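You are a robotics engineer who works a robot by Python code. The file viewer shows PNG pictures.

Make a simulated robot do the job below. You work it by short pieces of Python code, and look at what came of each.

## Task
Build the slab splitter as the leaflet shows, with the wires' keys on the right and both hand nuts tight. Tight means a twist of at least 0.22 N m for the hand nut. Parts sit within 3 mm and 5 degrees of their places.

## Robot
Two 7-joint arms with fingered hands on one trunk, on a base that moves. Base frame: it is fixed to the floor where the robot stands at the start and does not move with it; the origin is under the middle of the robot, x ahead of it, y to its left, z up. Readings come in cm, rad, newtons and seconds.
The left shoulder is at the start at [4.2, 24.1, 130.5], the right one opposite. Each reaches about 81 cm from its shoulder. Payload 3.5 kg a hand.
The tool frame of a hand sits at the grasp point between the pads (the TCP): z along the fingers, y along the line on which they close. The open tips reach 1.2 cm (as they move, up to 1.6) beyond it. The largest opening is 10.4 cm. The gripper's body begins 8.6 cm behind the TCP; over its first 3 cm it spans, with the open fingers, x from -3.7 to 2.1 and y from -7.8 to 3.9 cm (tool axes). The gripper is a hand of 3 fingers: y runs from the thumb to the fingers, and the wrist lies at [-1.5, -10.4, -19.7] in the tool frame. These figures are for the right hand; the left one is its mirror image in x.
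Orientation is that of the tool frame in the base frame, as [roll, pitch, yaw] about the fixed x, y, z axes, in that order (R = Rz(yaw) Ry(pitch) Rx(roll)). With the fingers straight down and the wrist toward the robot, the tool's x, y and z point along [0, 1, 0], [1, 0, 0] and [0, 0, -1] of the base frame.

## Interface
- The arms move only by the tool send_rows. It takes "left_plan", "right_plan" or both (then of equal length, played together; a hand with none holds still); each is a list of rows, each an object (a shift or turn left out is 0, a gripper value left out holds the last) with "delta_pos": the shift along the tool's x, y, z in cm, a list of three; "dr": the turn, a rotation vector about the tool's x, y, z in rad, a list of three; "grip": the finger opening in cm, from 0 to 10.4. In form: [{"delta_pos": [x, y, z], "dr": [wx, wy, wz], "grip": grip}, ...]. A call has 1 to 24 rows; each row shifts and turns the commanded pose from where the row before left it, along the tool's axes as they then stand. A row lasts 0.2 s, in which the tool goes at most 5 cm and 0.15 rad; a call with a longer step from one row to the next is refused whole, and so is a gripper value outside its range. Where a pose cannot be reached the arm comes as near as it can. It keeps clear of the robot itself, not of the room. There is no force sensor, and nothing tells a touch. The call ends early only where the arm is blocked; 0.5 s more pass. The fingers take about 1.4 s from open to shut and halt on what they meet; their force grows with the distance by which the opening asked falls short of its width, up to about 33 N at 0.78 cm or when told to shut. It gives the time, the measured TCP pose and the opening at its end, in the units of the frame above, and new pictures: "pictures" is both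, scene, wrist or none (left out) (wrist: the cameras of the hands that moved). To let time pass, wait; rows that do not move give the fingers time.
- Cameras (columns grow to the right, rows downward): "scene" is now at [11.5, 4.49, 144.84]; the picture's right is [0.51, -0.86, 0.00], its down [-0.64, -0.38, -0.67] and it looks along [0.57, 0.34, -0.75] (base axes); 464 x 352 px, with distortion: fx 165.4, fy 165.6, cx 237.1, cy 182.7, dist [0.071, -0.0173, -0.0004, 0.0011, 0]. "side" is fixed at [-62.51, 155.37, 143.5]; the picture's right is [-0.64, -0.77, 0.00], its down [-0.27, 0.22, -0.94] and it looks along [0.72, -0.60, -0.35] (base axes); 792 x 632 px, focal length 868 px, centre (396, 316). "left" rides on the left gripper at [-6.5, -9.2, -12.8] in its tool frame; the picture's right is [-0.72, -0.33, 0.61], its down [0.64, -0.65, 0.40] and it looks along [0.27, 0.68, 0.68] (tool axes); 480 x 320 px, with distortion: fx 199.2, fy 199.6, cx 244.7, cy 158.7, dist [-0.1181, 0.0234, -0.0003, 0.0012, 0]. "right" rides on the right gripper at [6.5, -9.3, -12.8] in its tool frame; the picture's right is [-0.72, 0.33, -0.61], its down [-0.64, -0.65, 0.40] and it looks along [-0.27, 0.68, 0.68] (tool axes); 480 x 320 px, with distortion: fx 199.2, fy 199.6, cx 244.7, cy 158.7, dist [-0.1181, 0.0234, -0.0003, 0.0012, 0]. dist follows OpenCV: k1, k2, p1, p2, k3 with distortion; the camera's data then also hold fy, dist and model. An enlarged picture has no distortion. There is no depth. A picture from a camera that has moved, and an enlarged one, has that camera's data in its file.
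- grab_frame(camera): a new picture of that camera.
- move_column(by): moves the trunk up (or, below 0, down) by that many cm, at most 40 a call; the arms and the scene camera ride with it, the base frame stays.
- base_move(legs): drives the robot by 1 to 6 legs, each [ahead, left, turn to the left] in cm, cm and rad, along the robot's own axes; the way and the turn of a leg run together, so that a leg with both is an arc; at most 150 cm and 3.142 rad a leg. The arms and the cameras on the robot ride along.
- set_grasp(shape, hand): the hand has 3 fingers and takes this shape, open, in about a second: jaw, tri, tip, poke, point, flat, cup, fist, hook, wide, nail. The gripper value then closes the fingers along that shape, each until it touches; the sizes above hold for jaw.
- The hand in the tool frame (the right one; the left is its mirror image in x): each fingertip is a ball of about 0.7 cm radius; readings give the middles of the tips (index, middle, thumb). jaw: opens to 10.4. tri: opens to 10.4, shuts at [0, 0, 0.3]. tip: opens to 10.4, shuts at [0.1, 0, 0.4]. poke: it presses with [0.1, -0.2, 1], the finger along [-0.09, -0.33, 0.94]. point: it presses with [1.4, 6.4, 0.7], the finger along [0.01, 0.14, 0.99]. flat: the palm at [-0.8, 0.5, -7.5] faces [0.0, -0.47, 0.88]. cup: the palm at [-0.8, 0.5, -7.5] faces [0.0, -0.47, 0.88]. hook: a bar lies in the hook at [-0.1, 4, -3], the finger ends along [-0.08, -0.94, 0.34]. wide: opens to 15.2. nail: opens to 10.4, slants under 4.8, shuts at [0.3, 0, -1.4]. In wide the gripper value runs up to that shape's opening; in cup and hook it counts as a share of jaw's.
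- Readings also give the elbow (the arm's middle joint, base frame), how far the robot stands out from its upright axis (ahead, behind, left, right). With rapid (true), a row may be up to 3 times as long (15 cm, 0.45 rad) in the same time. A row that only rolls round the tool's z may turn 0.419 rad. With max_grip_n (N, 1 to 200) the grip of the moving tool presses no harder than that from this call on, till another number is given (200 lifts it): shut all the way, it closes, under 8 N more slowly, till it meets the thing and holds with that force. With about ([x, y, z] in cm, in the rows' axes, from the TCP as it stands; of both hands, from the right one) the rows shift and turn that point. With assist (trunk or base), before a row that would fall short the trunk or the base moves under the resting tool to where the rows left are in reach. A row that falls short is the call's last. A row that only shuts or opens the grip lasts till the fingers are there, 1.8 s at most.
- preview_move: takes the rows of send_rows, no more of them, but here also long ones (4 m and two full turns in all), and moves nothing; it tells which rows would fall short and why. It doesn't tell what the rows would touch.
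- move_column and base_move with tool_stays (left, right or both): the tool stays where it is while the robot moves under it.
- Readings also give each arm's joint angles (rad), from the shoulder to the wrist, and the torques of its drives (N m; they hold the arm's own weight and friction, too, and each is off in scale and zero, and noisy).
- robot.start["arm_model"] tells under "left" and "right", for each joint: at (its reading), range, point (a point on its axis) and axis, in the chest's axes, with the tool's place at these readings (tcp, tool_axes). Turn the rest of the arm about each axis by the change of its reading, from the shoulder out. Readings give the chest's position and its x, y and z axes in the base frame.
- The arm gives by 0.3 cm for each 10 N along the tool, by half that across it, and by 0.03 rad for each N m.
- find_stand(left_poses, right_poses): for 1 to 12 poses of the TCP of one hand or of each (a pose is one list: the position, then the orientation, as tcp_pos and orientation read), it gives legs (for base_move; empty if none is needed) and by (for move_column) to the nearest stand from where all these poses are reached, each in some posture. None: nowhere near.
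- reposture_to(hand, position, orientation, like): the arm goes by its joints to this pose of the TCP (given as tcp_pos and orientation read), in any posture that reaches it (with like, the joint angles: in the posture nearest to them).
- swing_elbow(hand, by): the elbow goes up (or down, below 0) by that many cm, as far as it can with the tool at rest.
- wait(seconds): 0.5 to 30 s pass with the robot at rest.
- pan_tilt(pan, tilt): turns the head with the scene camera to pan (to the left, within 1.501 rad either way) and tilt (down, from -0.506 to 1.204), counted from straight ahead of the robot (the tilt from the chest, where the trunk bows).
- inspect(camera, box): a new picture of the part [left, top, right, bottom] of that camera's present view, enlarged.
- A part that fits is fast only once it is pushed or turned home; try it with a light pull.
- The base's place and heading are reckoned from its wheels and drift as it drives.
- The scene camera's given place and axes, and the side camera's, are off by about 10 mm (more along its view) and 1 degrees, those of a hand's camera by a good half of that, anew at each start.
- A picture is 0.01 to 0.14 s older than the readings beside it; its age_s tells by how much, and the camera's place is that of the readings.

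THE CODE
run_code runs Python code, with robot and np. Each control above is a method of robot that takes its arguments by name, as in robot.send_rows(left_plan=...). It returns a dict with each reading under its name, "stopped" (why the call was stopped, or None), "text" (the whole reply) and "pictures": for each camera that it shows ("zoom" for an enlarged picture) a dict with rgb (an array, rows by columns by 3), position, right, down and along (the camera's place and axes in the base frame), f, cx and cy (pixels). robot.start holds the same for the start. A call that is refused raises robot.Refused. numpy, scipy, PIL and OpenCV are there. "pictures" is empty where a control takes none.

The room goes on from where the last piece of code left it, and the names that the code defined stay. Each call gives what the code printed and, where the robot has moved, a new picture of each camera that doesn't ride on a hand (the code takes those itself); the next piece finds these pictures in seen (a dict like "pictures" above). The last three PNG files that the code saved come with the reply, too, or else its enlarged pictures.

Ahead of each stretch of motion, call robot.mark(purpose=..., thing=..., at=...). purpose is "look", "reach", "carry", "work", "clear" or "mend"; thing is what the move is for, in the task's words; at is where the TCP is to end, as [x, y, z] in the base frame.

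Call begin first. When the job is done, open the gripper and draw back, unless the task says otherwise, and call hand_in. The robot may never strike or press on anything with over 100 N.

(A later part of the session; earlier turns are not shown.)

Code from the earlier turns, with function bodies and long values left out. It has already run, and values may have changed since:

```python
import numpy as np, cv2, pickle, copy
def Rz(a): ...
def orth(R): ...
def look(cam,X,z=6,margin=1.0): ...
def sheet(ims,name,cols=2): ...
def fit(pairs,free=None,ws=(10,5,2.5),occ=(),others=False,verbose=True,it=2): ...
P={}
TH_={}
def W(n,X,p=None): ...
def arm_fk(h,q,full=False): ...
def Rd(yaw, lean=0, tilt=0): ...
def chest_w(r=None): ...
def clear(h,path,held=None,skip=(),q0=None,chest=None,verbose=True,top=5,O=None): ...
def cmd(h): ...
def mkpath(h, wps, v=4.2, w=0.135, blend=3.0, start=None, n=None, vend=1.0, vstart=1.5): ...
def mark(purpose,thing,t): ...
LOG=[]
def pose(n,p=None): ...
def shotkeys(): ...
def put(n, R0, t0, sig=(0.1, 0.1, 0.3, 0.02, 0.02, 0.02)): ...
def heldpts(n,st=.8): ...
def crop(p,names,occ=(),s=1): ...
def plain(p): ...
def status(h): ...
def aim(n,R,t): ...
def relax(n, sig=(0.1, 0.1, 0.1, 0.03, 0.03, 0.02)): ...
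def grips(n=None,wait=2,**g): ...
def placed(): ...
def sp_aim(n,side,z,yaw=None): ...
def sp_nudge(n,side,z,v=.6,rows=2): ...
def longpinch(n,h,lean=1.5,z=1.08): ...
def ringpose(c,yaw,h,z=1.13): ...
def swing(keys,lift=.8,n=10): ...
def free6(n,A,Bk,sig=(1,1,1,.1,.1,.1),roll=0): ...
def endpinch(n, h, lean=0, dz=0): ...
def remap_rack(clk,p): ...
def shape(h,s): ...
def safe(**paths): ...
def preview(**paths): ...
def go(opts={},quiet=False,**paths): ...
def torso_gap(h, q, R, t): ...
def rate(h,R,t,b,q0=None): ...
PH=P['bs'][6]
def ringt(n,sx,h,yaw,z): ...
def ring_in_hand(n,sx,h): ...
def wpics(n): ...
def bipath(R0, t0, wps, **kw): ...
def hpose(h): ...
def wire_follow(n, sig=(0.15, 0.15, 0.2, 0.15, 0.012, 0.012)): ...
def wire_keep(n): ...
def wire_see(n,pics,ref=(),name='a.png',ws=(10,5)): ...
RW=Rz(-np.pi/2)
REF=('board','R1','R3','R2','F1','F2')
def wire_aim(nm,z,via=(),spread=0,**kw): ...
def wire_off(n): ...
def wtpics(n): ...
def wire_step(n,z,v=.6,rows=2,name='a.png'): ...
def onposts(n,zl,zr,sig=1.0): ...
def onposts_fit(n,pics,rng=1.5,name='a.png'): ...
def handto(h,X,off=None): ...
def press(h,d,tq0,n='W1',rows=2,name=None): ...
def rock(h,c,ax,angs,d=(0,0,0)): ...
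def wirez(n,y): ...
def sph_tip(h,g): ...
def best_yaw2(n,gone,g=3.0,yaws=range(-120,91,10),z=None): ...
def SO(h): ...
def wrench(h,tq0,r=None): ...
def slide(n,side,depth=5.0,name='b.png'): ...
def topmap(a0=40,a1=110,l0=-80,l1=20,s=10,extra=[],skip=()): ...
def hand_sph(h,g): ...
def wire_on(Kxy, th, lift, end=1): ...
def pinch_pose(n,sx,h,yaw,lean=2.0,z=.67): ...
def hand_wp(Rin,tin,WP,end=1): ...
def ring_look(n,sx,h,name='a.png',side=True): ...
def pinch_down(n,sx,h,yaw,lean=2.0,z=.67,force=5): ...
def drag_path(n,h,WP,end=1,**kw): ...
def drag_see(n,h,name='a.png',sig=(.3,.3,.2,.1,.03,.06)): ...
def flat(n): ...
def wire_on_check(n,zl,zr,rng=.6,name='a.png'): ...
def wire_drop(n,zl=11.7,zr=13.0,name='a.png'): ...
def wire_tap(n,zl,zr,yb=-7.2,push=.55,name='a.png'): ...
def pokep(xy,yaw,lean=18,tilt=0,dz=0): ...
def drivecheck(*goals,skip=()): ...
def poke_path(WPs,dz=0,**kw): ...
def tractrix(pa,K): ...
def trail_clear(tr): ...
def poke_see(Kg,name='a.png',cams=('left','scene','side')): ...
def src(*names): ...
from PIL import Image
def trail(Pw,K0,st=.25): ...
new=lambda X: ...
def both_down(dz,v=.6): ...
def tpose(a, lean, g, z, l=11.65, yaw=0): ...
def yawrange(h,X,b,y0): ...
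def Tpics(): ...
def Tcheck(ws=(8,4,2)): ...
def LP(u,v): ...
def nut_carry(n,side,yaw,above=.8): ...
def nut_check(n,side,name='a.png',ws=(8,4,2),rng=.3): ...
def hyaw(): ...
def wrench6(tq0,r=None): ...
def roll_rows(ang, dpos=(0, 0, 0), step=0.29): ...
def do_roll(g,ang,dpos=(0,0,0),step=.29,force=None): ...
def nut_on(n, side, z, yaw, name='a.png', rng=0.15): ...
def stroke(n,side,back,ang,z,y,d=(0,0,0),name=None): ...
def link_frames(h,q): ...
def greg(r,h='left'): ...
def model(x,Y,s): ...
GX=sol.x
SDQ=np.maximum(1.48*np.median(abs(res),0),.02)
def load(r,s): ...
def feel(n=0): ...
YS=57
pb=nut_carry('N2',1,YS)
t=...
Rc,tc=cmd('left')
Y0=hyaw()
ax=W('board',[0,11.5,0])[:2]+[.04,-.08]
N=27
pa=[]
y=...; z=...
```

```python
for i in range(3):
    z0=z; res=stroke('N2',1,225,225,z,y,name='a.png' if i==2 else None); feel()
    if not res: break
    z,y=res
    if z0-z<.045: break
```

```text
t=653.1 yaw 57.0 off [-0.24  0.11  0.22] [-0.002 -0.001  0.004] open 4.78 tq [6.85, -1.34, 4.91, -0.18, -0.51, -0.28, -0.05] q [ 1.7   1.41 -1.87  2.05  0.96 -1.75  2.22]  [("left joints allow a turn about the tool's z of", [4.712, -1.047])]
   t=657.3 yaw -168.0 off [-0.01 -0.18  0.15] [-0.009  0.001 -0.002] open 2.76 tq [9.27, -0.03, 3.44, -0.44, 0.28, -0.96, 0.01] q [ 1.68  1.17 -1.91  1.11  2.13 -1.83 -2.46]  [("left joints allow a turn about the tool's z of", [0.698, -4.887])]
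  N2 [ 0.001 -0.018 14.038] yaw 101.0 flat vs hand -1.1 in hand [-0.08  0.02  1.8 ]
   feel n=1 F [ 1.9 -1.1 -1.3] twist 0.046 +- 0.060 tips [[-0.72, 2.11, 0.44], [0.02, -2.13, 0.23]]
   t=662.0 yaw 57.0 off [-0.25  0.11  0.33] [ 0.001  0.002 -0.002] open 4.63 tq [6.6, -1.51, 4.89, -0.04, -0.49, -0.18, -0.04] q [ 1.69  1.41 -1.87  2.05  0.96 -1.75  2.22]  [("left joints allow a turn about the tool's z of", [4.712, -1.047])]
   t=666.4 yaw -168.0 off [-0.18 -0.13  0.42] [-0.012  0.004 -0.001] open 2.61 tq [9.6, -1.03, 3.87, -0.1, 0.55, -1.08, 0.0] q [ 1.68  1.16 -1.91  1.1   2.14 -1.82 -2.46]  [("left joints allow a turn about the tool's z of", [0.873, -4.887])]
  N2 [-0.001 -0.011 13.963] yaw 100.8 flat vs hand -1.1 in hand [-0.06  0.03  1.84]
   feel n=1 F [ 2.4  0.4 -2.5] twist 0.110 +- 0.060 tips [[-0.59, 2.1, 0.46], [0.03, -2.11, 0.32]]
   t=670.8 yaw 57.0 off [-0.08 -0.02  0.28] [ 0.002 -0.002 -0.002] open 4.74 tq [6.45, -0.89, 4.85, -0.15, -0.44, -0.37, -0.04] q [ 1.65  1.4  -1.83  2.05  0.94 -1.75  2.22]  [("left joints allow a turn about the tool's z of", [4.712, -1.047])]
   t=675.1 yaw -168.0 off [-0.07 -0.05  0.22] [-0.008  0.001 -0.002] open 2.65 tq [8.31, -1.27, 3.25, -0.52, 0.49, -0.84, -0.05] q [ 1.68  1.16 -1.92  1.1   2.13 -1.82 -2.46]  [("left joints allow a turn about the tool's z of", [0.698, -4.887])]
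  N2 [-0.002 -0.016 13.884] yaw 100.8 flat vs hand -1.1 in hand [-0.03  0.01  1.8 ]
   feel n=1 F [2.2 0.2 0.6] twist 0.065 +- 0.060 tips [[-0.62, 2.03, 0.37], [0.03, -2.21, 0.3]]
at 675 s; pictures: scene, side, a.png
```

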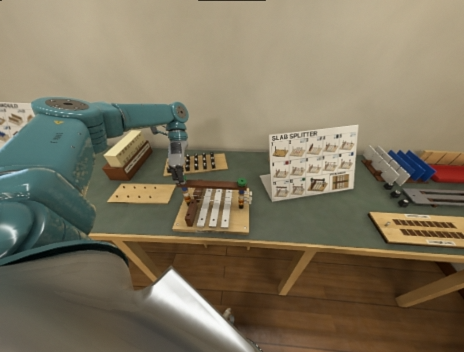

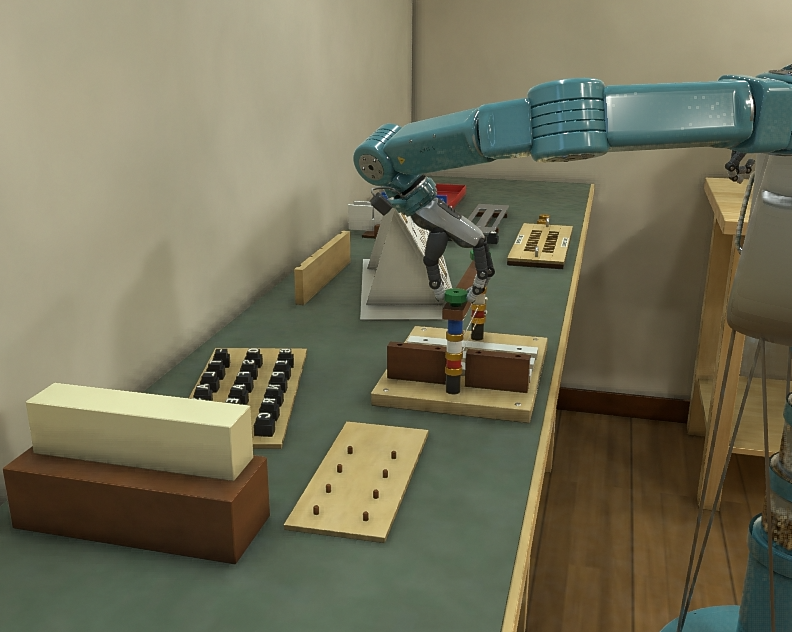

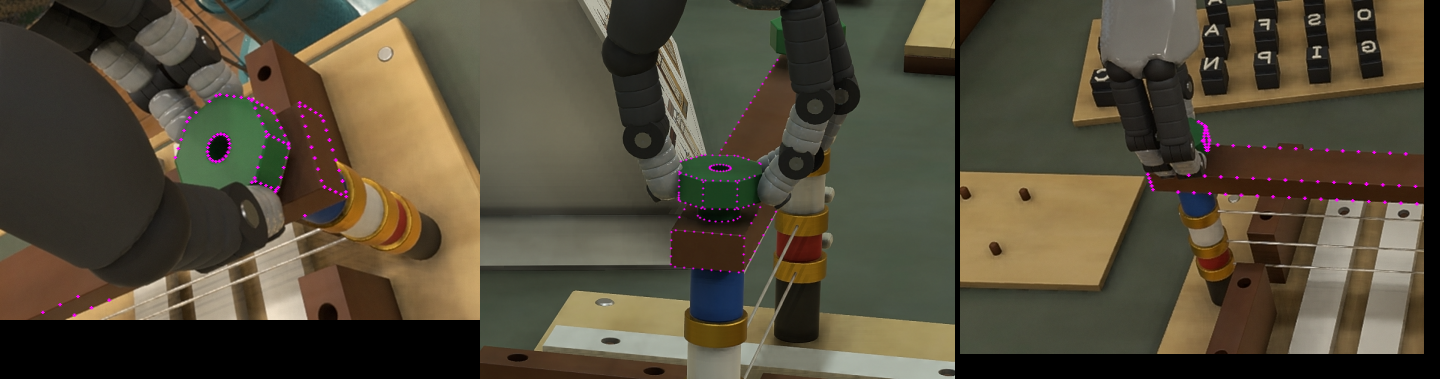

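```python
if do_roll(4.8,-225):
    do_roll(0,225,(0,0,-.07),force=200); tw=feel(1); z,y=nut_on('N2',1,z-.07,y,'a.png',rng=.06)
```

```text
t=679.8 yaw 57.0 off [-0.31  0.12  0.29] [0.002 0.003 0.002] open 4.72 tq [6.36, 0.14, 4.94, 0.15, -0.47, -0.19, -0.05] q [ 1.6   1.4  -1.78  2.04  0.94 -1.75  2.22]  [("left joints allow a turn about the tool's z of", [4.712, -1.047])]
   t=684.6 yaw -168.0 off [-0.12 -0.1   0.33] [-0.007  0.007 -0.006] open 2.21 tq [8.89, -0.35, 3.59, -1.02, 0.03, -0.86, 0.05] q [ 1.68  1.16 -1.91  1.09  2.13 -1.83 -2.46]  [("left joints allow a turn about the tool's z of", [0.698, -4.887])]
   feel n=2 F [ 0.6 -1.8 -1.1] twist -0.019 +- 0.042 tips [[-0.43, 2.07, 0.47], [-0.14, -1.99, 0.36]]
  N2 [-0.001 -0.015 13.805] yaw 103.1 flat vs hand 1.4 in hand [-0.05 -0.03  1.89]
at 685 s; pictures: scene, side, a.png
```

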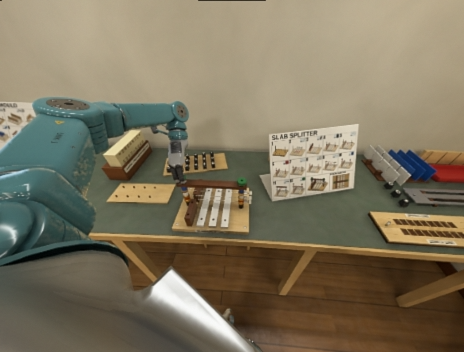

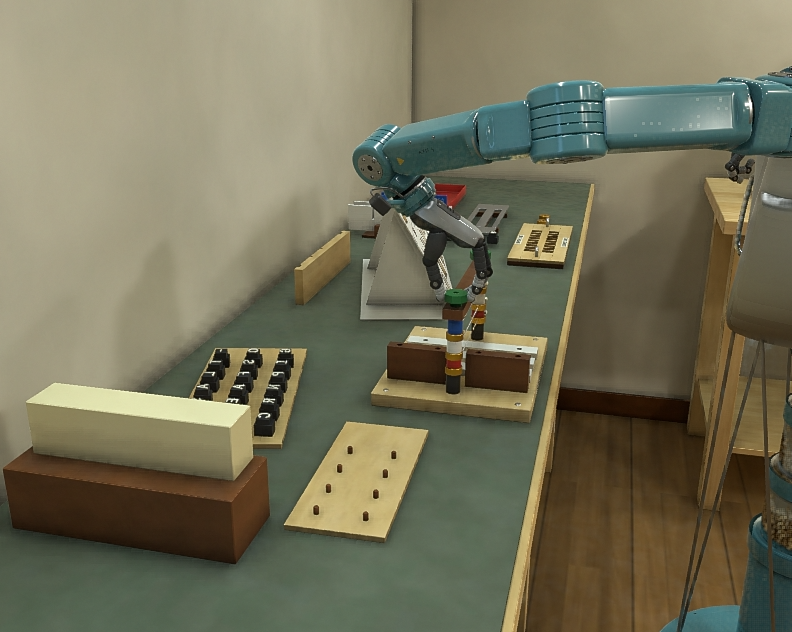

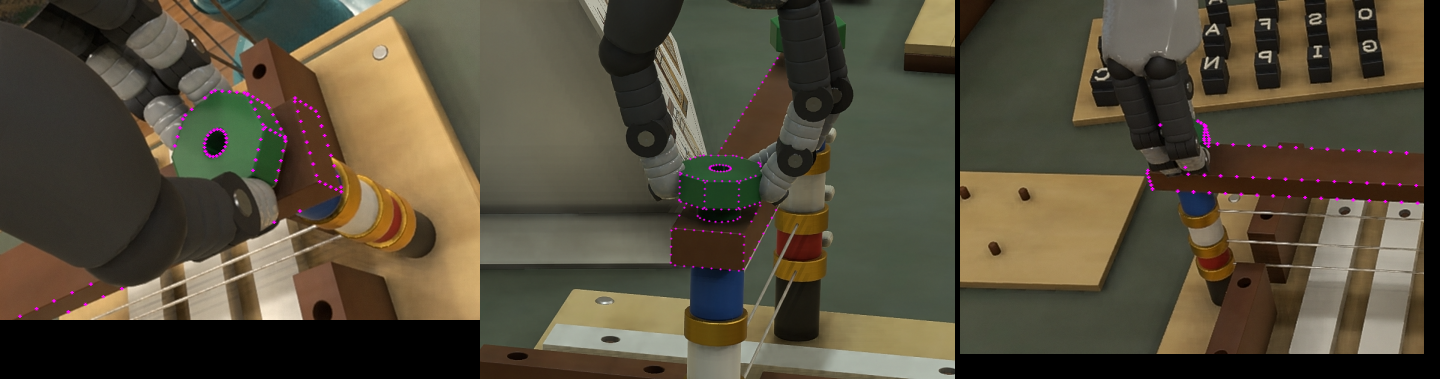

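```python
if do_roll(4.8,-225,(0,0,-.04)):
    do_roll(0,100,(0,0,-.02),step=.2); tw=feel(1); z,y=nut_on('N2',1,z-.03,y-100,'a.png',rng=.06)
    for i in range(3):
        if tw>.3: break
        do_roll(None,35,step=.15); tw=feel(1); z,y=nut_on('N2',1,z,y-33,'a.png',rng=.04)
```

```text
t=689.8 yaw 57.0 off [-0.19 -0.05  0.12] [ 0.004 -0.002  0.001] open 4.78 tq [7.3, 0.12, 4.95, 0.25, -0.49, -0.22, 0.03] q [ 1.58  1.4  -1.76  2.05  0.93 -1.75  2.22]  [("left joints allow a turn about the tool's z of", [4.712, -1.047])]
   t=693.1 yaw -43.0 off [0.06 0.16 0.26] [-0.003 -0.009  0.001] open 2.17 tq [3.88, -1.74, 5.65, 1.53, 0.67, 0.84, 0.03] q [ 1.6   1.81 -1.79  1.94  1.53 -0.68 -0.08]  [("left joints allow a turn about the tool's z of", [2.967, -2.793])]
   feel n=2 F [ 1.2  2.8 -1.3] twist 0.126 +- 0.059 tips [[-0.33, 1.99, 0.4], [-0.2, -2.06, 0.23]]
  N2 [-0.012 -0.016 13.77 ] yaw 4.2 flat vs hand 2.1 in hand [-0.21 -0.04  1.71]
   t=695.0 yaw -78.0 off [0.02 0.02 0.19] [-0.002 -0.002  0.006] open 2.18 tq [4.39, -1.21, 5.21, 0.05, 0.53, 0.09, -0.15] q [ 1.65  1.68 -1.82  1.64  2.13 -0.95 -1.08]  [("left joints allow a turn about the tool's z of", [2.269, -3.316])]
   feel n=2 F [ 0.5  0.  -0.1] twist 0.168 +- 0.054 tips [[-0.33, 1.99, 0.4], [0.1, -2.04, 0.3]]
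  N2 [-0.023 -0.009 13.749] yaw -36.8 flat vs hand -4.2 in hand [-0.21  0.03  1.79]
   t=697.0 yaw -113.0 off [-0.02 -0.18  0.17] [-0.006 -0.003  0.008] open 2.18 tq [5.68, 0.02, 4.3, -0.53, 0.22, -0.89, -0.18] q [ 1.61  1.46 -1.8   1.34  2.29 -1.36 -1.69]  [("left joints allow a turn about the tool's z of", [1.745, -4.014])]
   feel n=2 F [ 2.1 -2.3 -0.8] twist 0.338 +- 0.050 tips [[-0.81, 2.01, 0.42], [0.09, -2.09, 0.26]]
  N2 [-0.009 -0.002 13.755] yaw -70.4 flat vs hand -2.8 in hand [-0.14 -0.04  1.71]
at 697 s; pictures: scene, side, a.png
```

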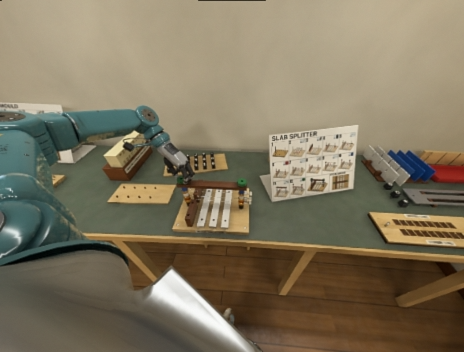

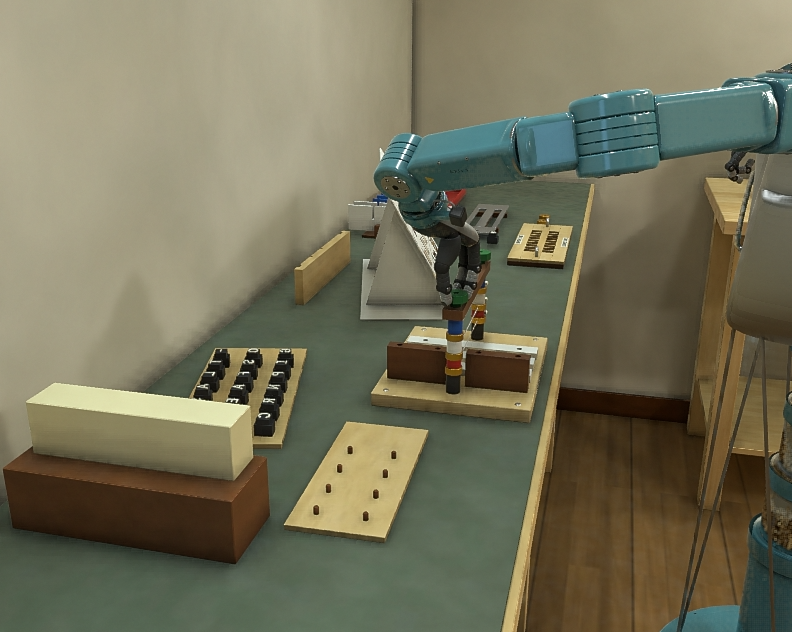

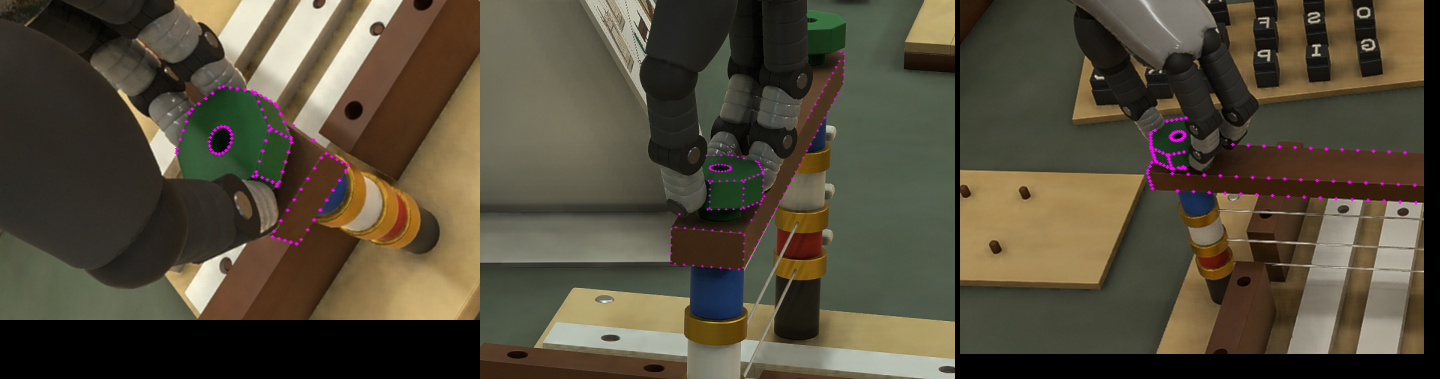

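```python
do_roll(None,35,step=.15); tw=feel(2); z,y=nut_on('N2',1,z,y-33,'a.png',rng=.04)
```

```text
t=698.9 yaw -148.0 off [-0.03 -0.29  0.26] [-0.004  0.004  0.01 ] open 2.1 tq [8.59, 0.53, 3.34, -0.64, -0.09, -1.76, -0.27] q [ 1.64  1.25 -1.85  1.12  2.23 -1.7  -2.18]  [("left joints allow a turn about the tool's z of", [1.047, -4.538])]
   feel n=3 F [ 2.8 -4.1 -3.3] twist 0.550 +- 0.036 tips [[-0.61, 1.97, 0.36], [-0.03, -2.06, 0.31]]
  N2 [-0.017 -0.012 13.744] yaw -99.2 flat vs hand 3.1 in hand [-0.25 -0.01  1.77]
at 700 s; pictures: scene, side, a.png
```

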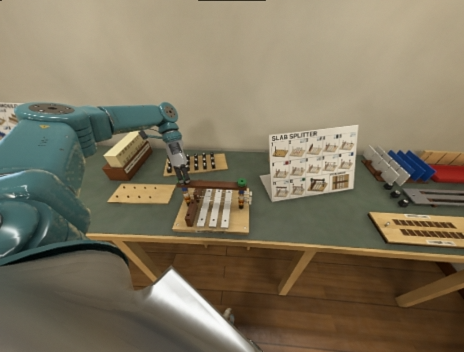

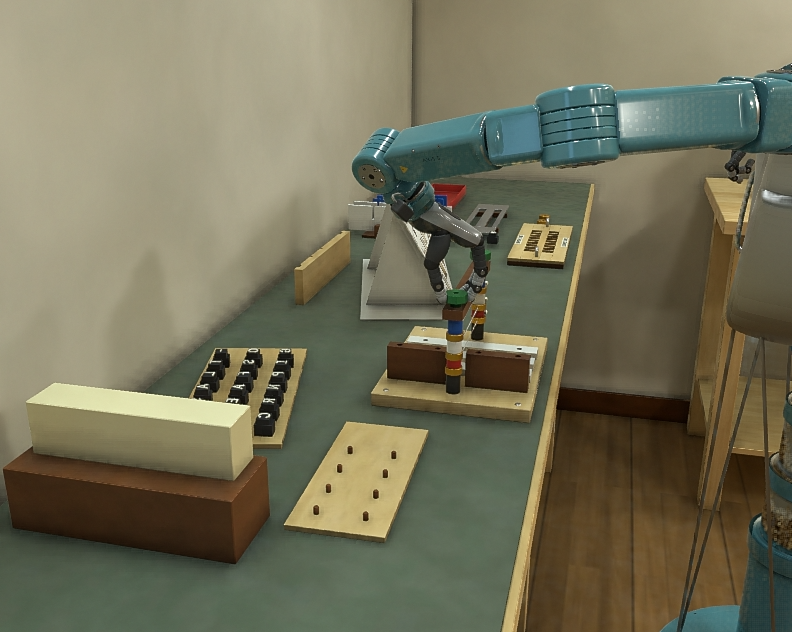

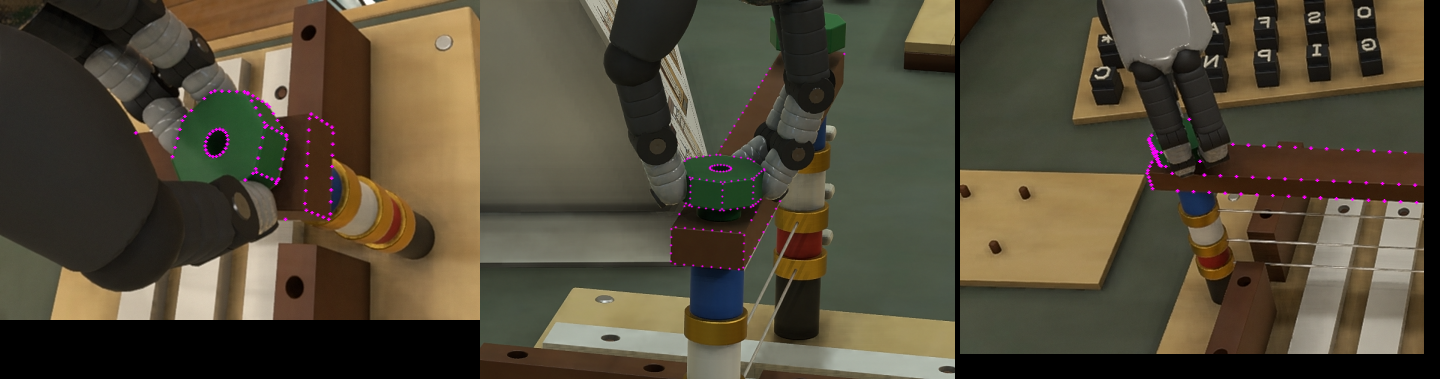

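```python
def load2(r,sm):
    d=(np.array(r['left_joint torques'])-model(GX,greg(r),np.zeros(7)))/(1+GX[28:35]); Rt,tt,p,a=arm_fk('left',r['left_joint angles'],True); J=np.c_[np.cross(a,tt-p)/100,a]
    Rc=chest_w(r)[0]; J=-J@np.kron(np.eye(2),Rc.T); A_=np.vstack([J/SDQ[:,None],np.diag([1/15,1/15,1/15,1/sm,1/sm,1/2])]); C=np.linalg.inv(A_.T@A_); w=C@A_.T@np.r_[d/SDQ,np.zeros(6)]
    return w,np.sqrt(C[5,5])
for r in LOG:
    if 603<r['time_s']<619 or r['time_s']>684:
        print(r['time_s'],r['left_opening'],' | '.join('%s %.2f'%(load2(r,sm)[0].round(2),load2(r,sm)[1]) for sm in(.03,1.0)))
```

```text
604.5 2.34 [ 0.6   0.45 -1.24  0.   -0.01 -0.01] 0.05 | [-0.76  0.76 -1.38 -0.06 -0.38  0.07] 0.14
605.2 2.3 [-0.14  1.78 -2.54  0.   -0.01  0.09] 0.05 | [-0.8   0.79 -2.8   0.21 -0.22  0.26] 0.12
606.5 2.27 [ 1.04  1.61 -3.77  0.   -0.    0.13] 0.05 | [ 1.44  0.31 -3.97  0.28  0.07  0.2 ] 0.12
608.0 2.26 [-0.88  3.28 -2.94 -0.   -0.01  0.1 ] 0.05 | [-2.71  4.28 -2.76 -0.19 -0.47  0.3 ] 0.13
609.4 2.26 [-0.86  2.63 -2.73 -0.   -0.01  0.13] 0.05 | [-2.77  3.76 -2.35 -0.17 -0.44  0.37] 0.16
610.9 2.25 [-1.22  4.12 -1.12  0.   -0.01  0.21] 0.05 | [-3.71  5.07 -0.51 -0.07 -0.57  0.55] 0.17
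612.5 2.23 [-1.49  3.23 -2.89 -0.01 -0.    0.21] 0.05 | [-3.14  4.66 -2.68 -0.32 -0.34  0.45] 0.19
614.1 2.22 [-1.15  4.16 -2.36 -0.01  0.01  0.3 ] 0.05 | [ 1.08  3.78 -2.95 -0.02  0.54  0.1 ] 0.20
615.9 2.06 [ 2.94  2.95 -1.37 -0.01  0.    0.43] 0.05 | [ 2.6   3.79 -1.42 -0.21 -0.03  0.53] 0.17
618.3 5.05 [ 0.06 -0.16 -0.12  0.   -0.   -0.02] 0.05 | [ 1.38 -1.16 -0.3   0.22  0.27 -0.14] 0.17
684.6 2.21 [ 0.55 -1.55 -1.22 -0.   -0.    0.02] 0.05 | [-0.18 -1.42 -1.07 -0.03 -0.16  0.04] 0.08
689.8 4.78 [ 0.41  0.64 -1.    0.   -0.01 -0.06] 0.05 | [-0.14  0.24 -1.14  0.12 -0.15 -0.07] 0.16
693.1 2.17 [ 1.73  2.96 -1.39  0.   -0.01  0.12] 0.05 | [-1.02  3.04 -1.03  0.06 -0.61  0.43] 0.15
695.0 2.18 [ 0.44  0.32 -0.22  0.01 -0.    0.2 ] 0.05 | [-2.03 -0.07  0.44  0.22 -0.51  0.51] 0.17
697.0 2.18 [ 1.73 -2.41 -1.17  0.   -0.    0.32] 0.05 | [-1.55 -2.33 -0.5   0.05 -0.72  0.64] 0.17
698.9 2.1 [ 2.47 -3.99 -3.49  0.   -0.    0.57] 0.05 | [ 0.87 -4.04 -3.14  0.04 -0.36  0.64] 0.13
at 700 s; pictures: none, as the robot has not moved
```

```python
tc=cmd('left')[1]
pa=mkpath('left',[(None,tc+[0,0,2.4],None,2),(Rd(-125),tc+[-1,1.5,5],6.5),(Rd(-55),[50,54,111],8)],v=4.2,w=.145,blend=1.5,start=(cmd('left')[0],tc,5.0))
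mark('clear','hand nut',pa[-1][1]); grips(None,wait=0,left=5.0); feel(); z,y=nut_on('N2',1,z,y,None,rng=.04); clear('left',pa,top=4)
if safe(left=pa): go(left=pa)
OCC=['board']+placed(); print(OCC)
pics=[look('scene',W('board',[0,0,7]),5),look('side',W('board',[0,0,7]),4.5),look('left',W('board',[0,0,7]),2.0),look('right',W('board',[0,0,9]),5)]
sheet([plain(p) for p in pics],'b.png',2)
Image.fromarray(pics[1]['rgb']).save('c.png')
```

```text
grip left 5.09 [[-0.54, 3.17, 0.39], [1.09, 3.35, 0.38], [0.01, -3.44, 0.27]] None
   feel n=1 F [-0.1  0.  -0.4] twist -0.009 +- 0.062 tips [[-0.54, 3.17, 0.39], [0.01, -3.44, 0.27]]
  N2 [-0.013 -0.002 13.762] yaw -97.9 flat vs hand 5.1 in hand [-0.04 -0.03  1.76]
left rows 14 ik err 0.00 limit (0.25, 6) q [ 1.59  2.29 -1.55  2.01  2.03 -1.06 -0.8 ] elbow [ 18.  68. 131.] | [('N2', 0.9, 'index', 0), ('T', 2.0, 'middle', 0), ('board', 2.7, 'index', 0), ('B2', 4.0, 'index', 0)]
  left t=704.8 at [ 49.83  54.09 111.29] off [-0.17  0.09  0.29] [ 0.002 -0.005 -0.003] open 8.17 q [ 1.76  2.3  -1.58  2.01  1.95 -1.18 -0.74]
['board', 'R1', 'R2', 'R3', 'F1', 'F2', 'K1', 'K2', 'Rd1', 'Rd2', 'Wh1', 'Wh2', 'B1', 'B2', 'W1', 'W2', 'W3', 'T', 'N1', 'N2']
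at 705 s; pictures: scene, side, b.png, c.png
```

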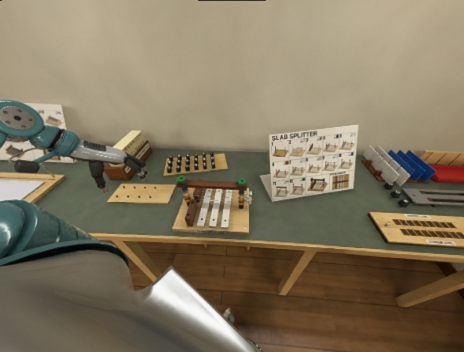

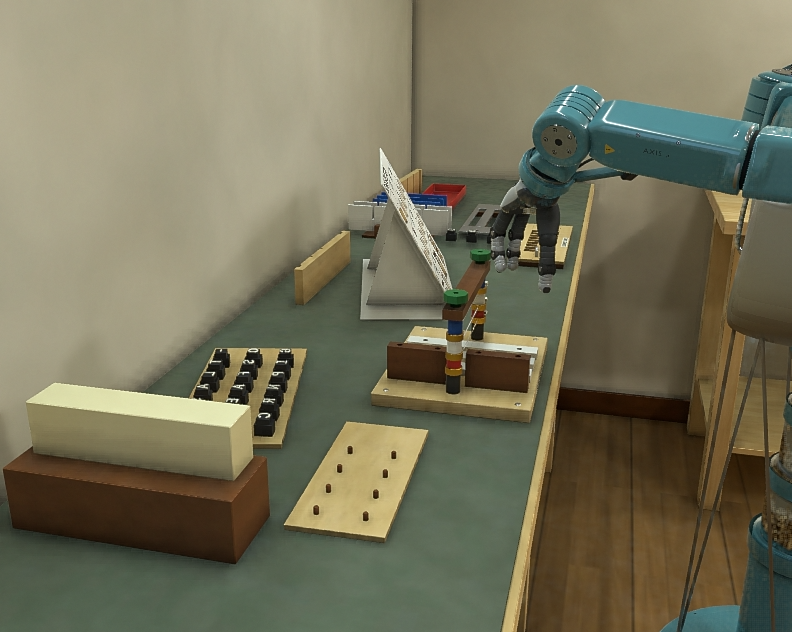

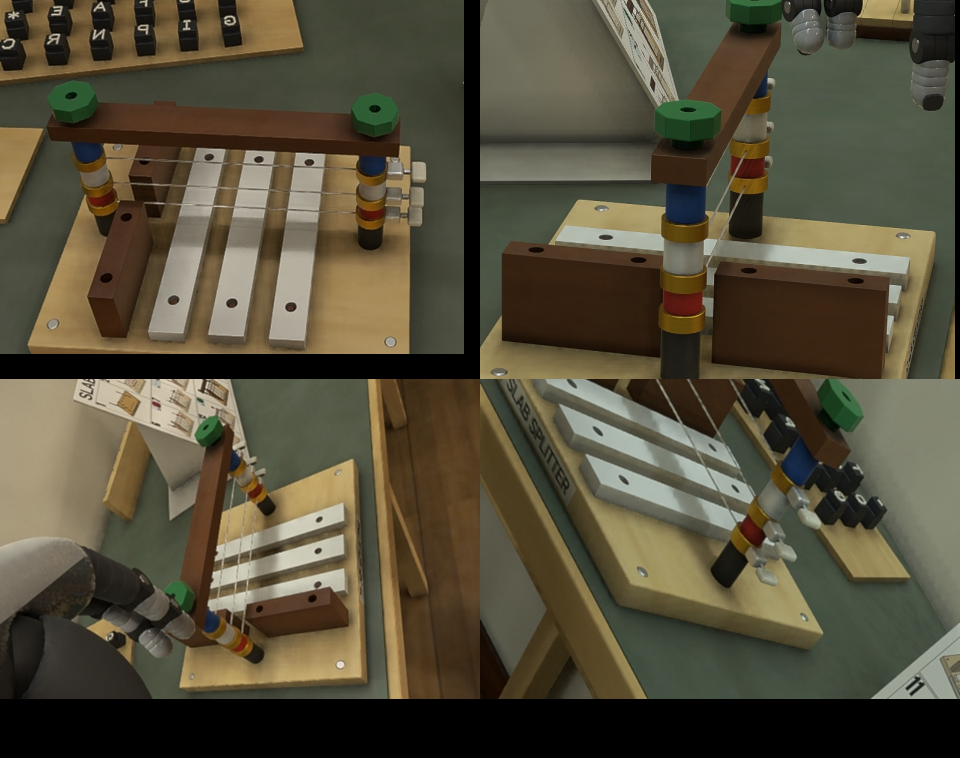

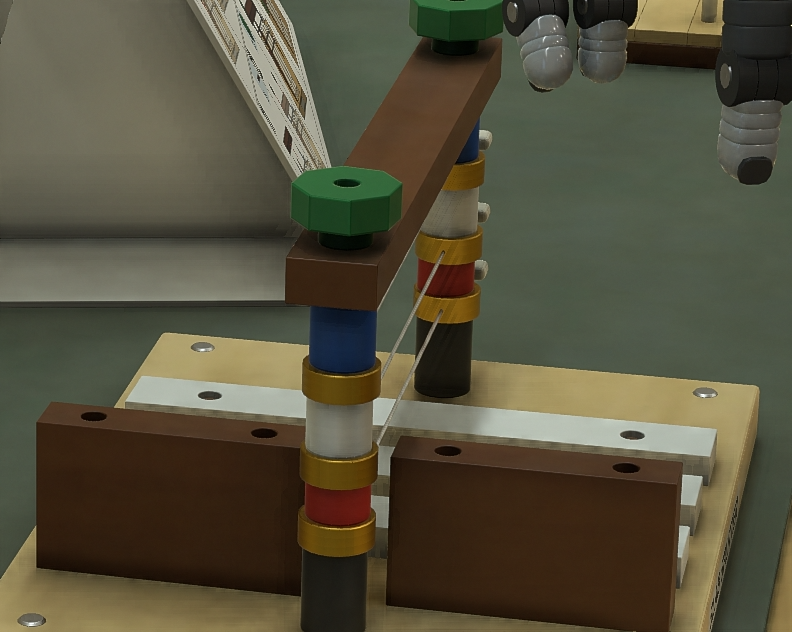

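```python
pics=[look('scene',W('board',[0,0,7]),4.5),look('side',W('board',[0,0,7]),4),look('left',W('board',[0,0,7]),2.0)]
fit([(m,p) for m in REF for p in pics if p['cam']!='side'],shotkeys()[1:],ws=(8,4,2),occ=OCC,verbose=False)
Rb,tb=pose('board')
for n in OCC[1:]:
    k=TH_[n].get('k',n); prs=[(n,p) for p in pics]
    try: fit(prs,[k],ws=(4,2),occ=OCC,verbose=False)
    except Exception as e: print(n,e)
    R,t=pose(n); Rl=Rb.T@R; print(n,(Rb.T@(t-tb)).round(2),'tilt %.1f'%np.degrees(np.arccos(min(1,Rl[2,2]))),'yaw %.1f'%np.degrees(np.arctan2(Rl[1,0],Rl[0,0])))
sheet([crop(p,OCC,OCC) for p in pics],'a.png',3)
a=robot.start['pictures']['side']['rgb']; b=robot.grab_frame(camera='side')['pictures']['side']['rgb']
H_=np.hstack([a[130:580,:620],b[130:580,:620]]); Image.fromarray(H_).save('b.png')
bl=np.dstack([cv2.cvtColor(a,cv2.COLOR_RGB2GRAY),cv2.cvtColor(b,cv2.COLOR_RGB2GRAY),cv2.cvtColor(b,cv2.COLOR_RGB2GRAY)])
Image.fromarray(cv2.resize(bl[130:580,:620],None,fx=2,fy=2,interpolation=cv2.INTER_CUBIC)).save('c.png')
```

```text
R1 [-0.03 -5.45  0.03] tilt 0.1 yaw -180.0
R2 [0.05 4.03 0.03] tilt 0.2 yaw 0.1
R3 [ 0.06 -0.69  0.04] tilt 0.2 yaw 0.0
F1 [6.16 8.29 0.02] tilt 0.2 yaw 179.6
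F2 [-6.16  8.31  0.01] tilt 0.2 yaw 0.1
K1 [  0.01 -11.51   0.01] tilt 0.1 yaw 0.0
K2 [ 0.06 11.45  0.01] tilt 0.1 yaw -0.0
Rd1 [ 0.02 11.47  4.2 ] tilt 0.0 yaw -0.0
Rd2 [  0.   -11.48   4.2 ] tilt 0.0 yaw 0.0
Wh1 [ 0.03 11.5   6.61] tilt 0.1 yaw 0.0
Wh2 [ -0.01 -11.52   6.61] tilt 0.0 yaw 0.0
B1 [  0.05 -11.45   9.6 ] tilt 0.0 yaw -0.0
B2 [-0.   11.43  9.5 ] tilt 0.0 yaw 0.0
W1 [-0.02  0.01  3.18] tilt 0.5 yaw -90.1
W2 [-0.01  0.    5.56] tilt 0.8 yaw -90.1
W3 [-0.01  0.03  8.57] tilt 0.7 yaw -90.0
T [ 0.02 -0.   12.16] tilt 0.1 yaw -90.2
N1 [ -0.01 -11.51  13.75] tilt 0.0 yaw -67.1
N2 [-0.02 11.49 13.75] tilt 0.1 yaw -98.8
at 705 s; pictures: a.png, b.png, c.png
```

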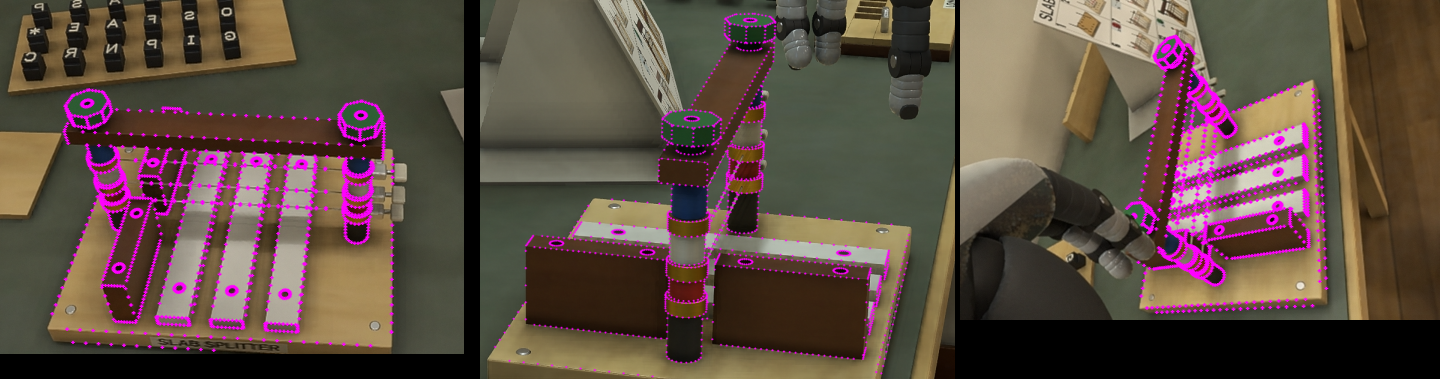

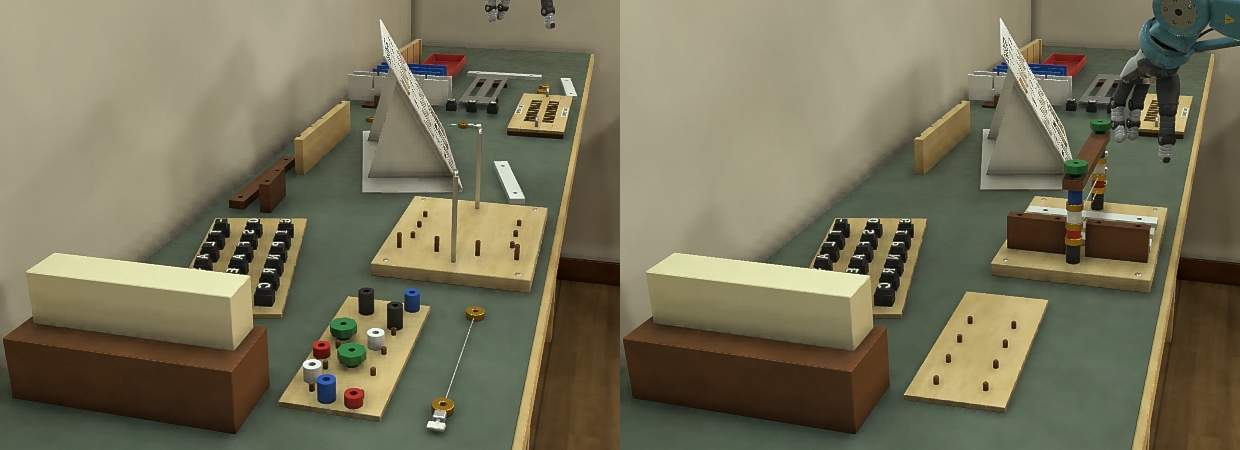

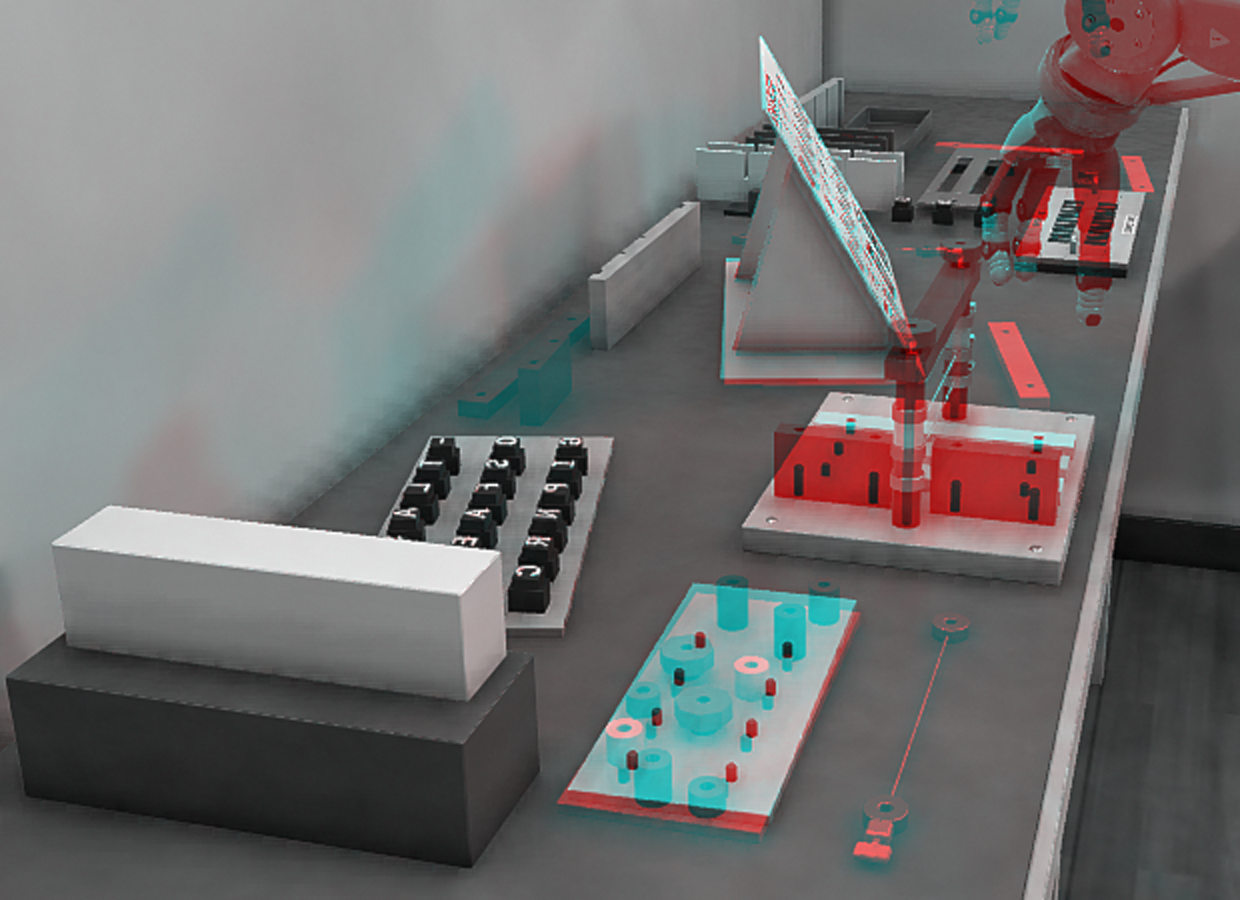

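Request:
hand_in()

```text
Handed in.
```

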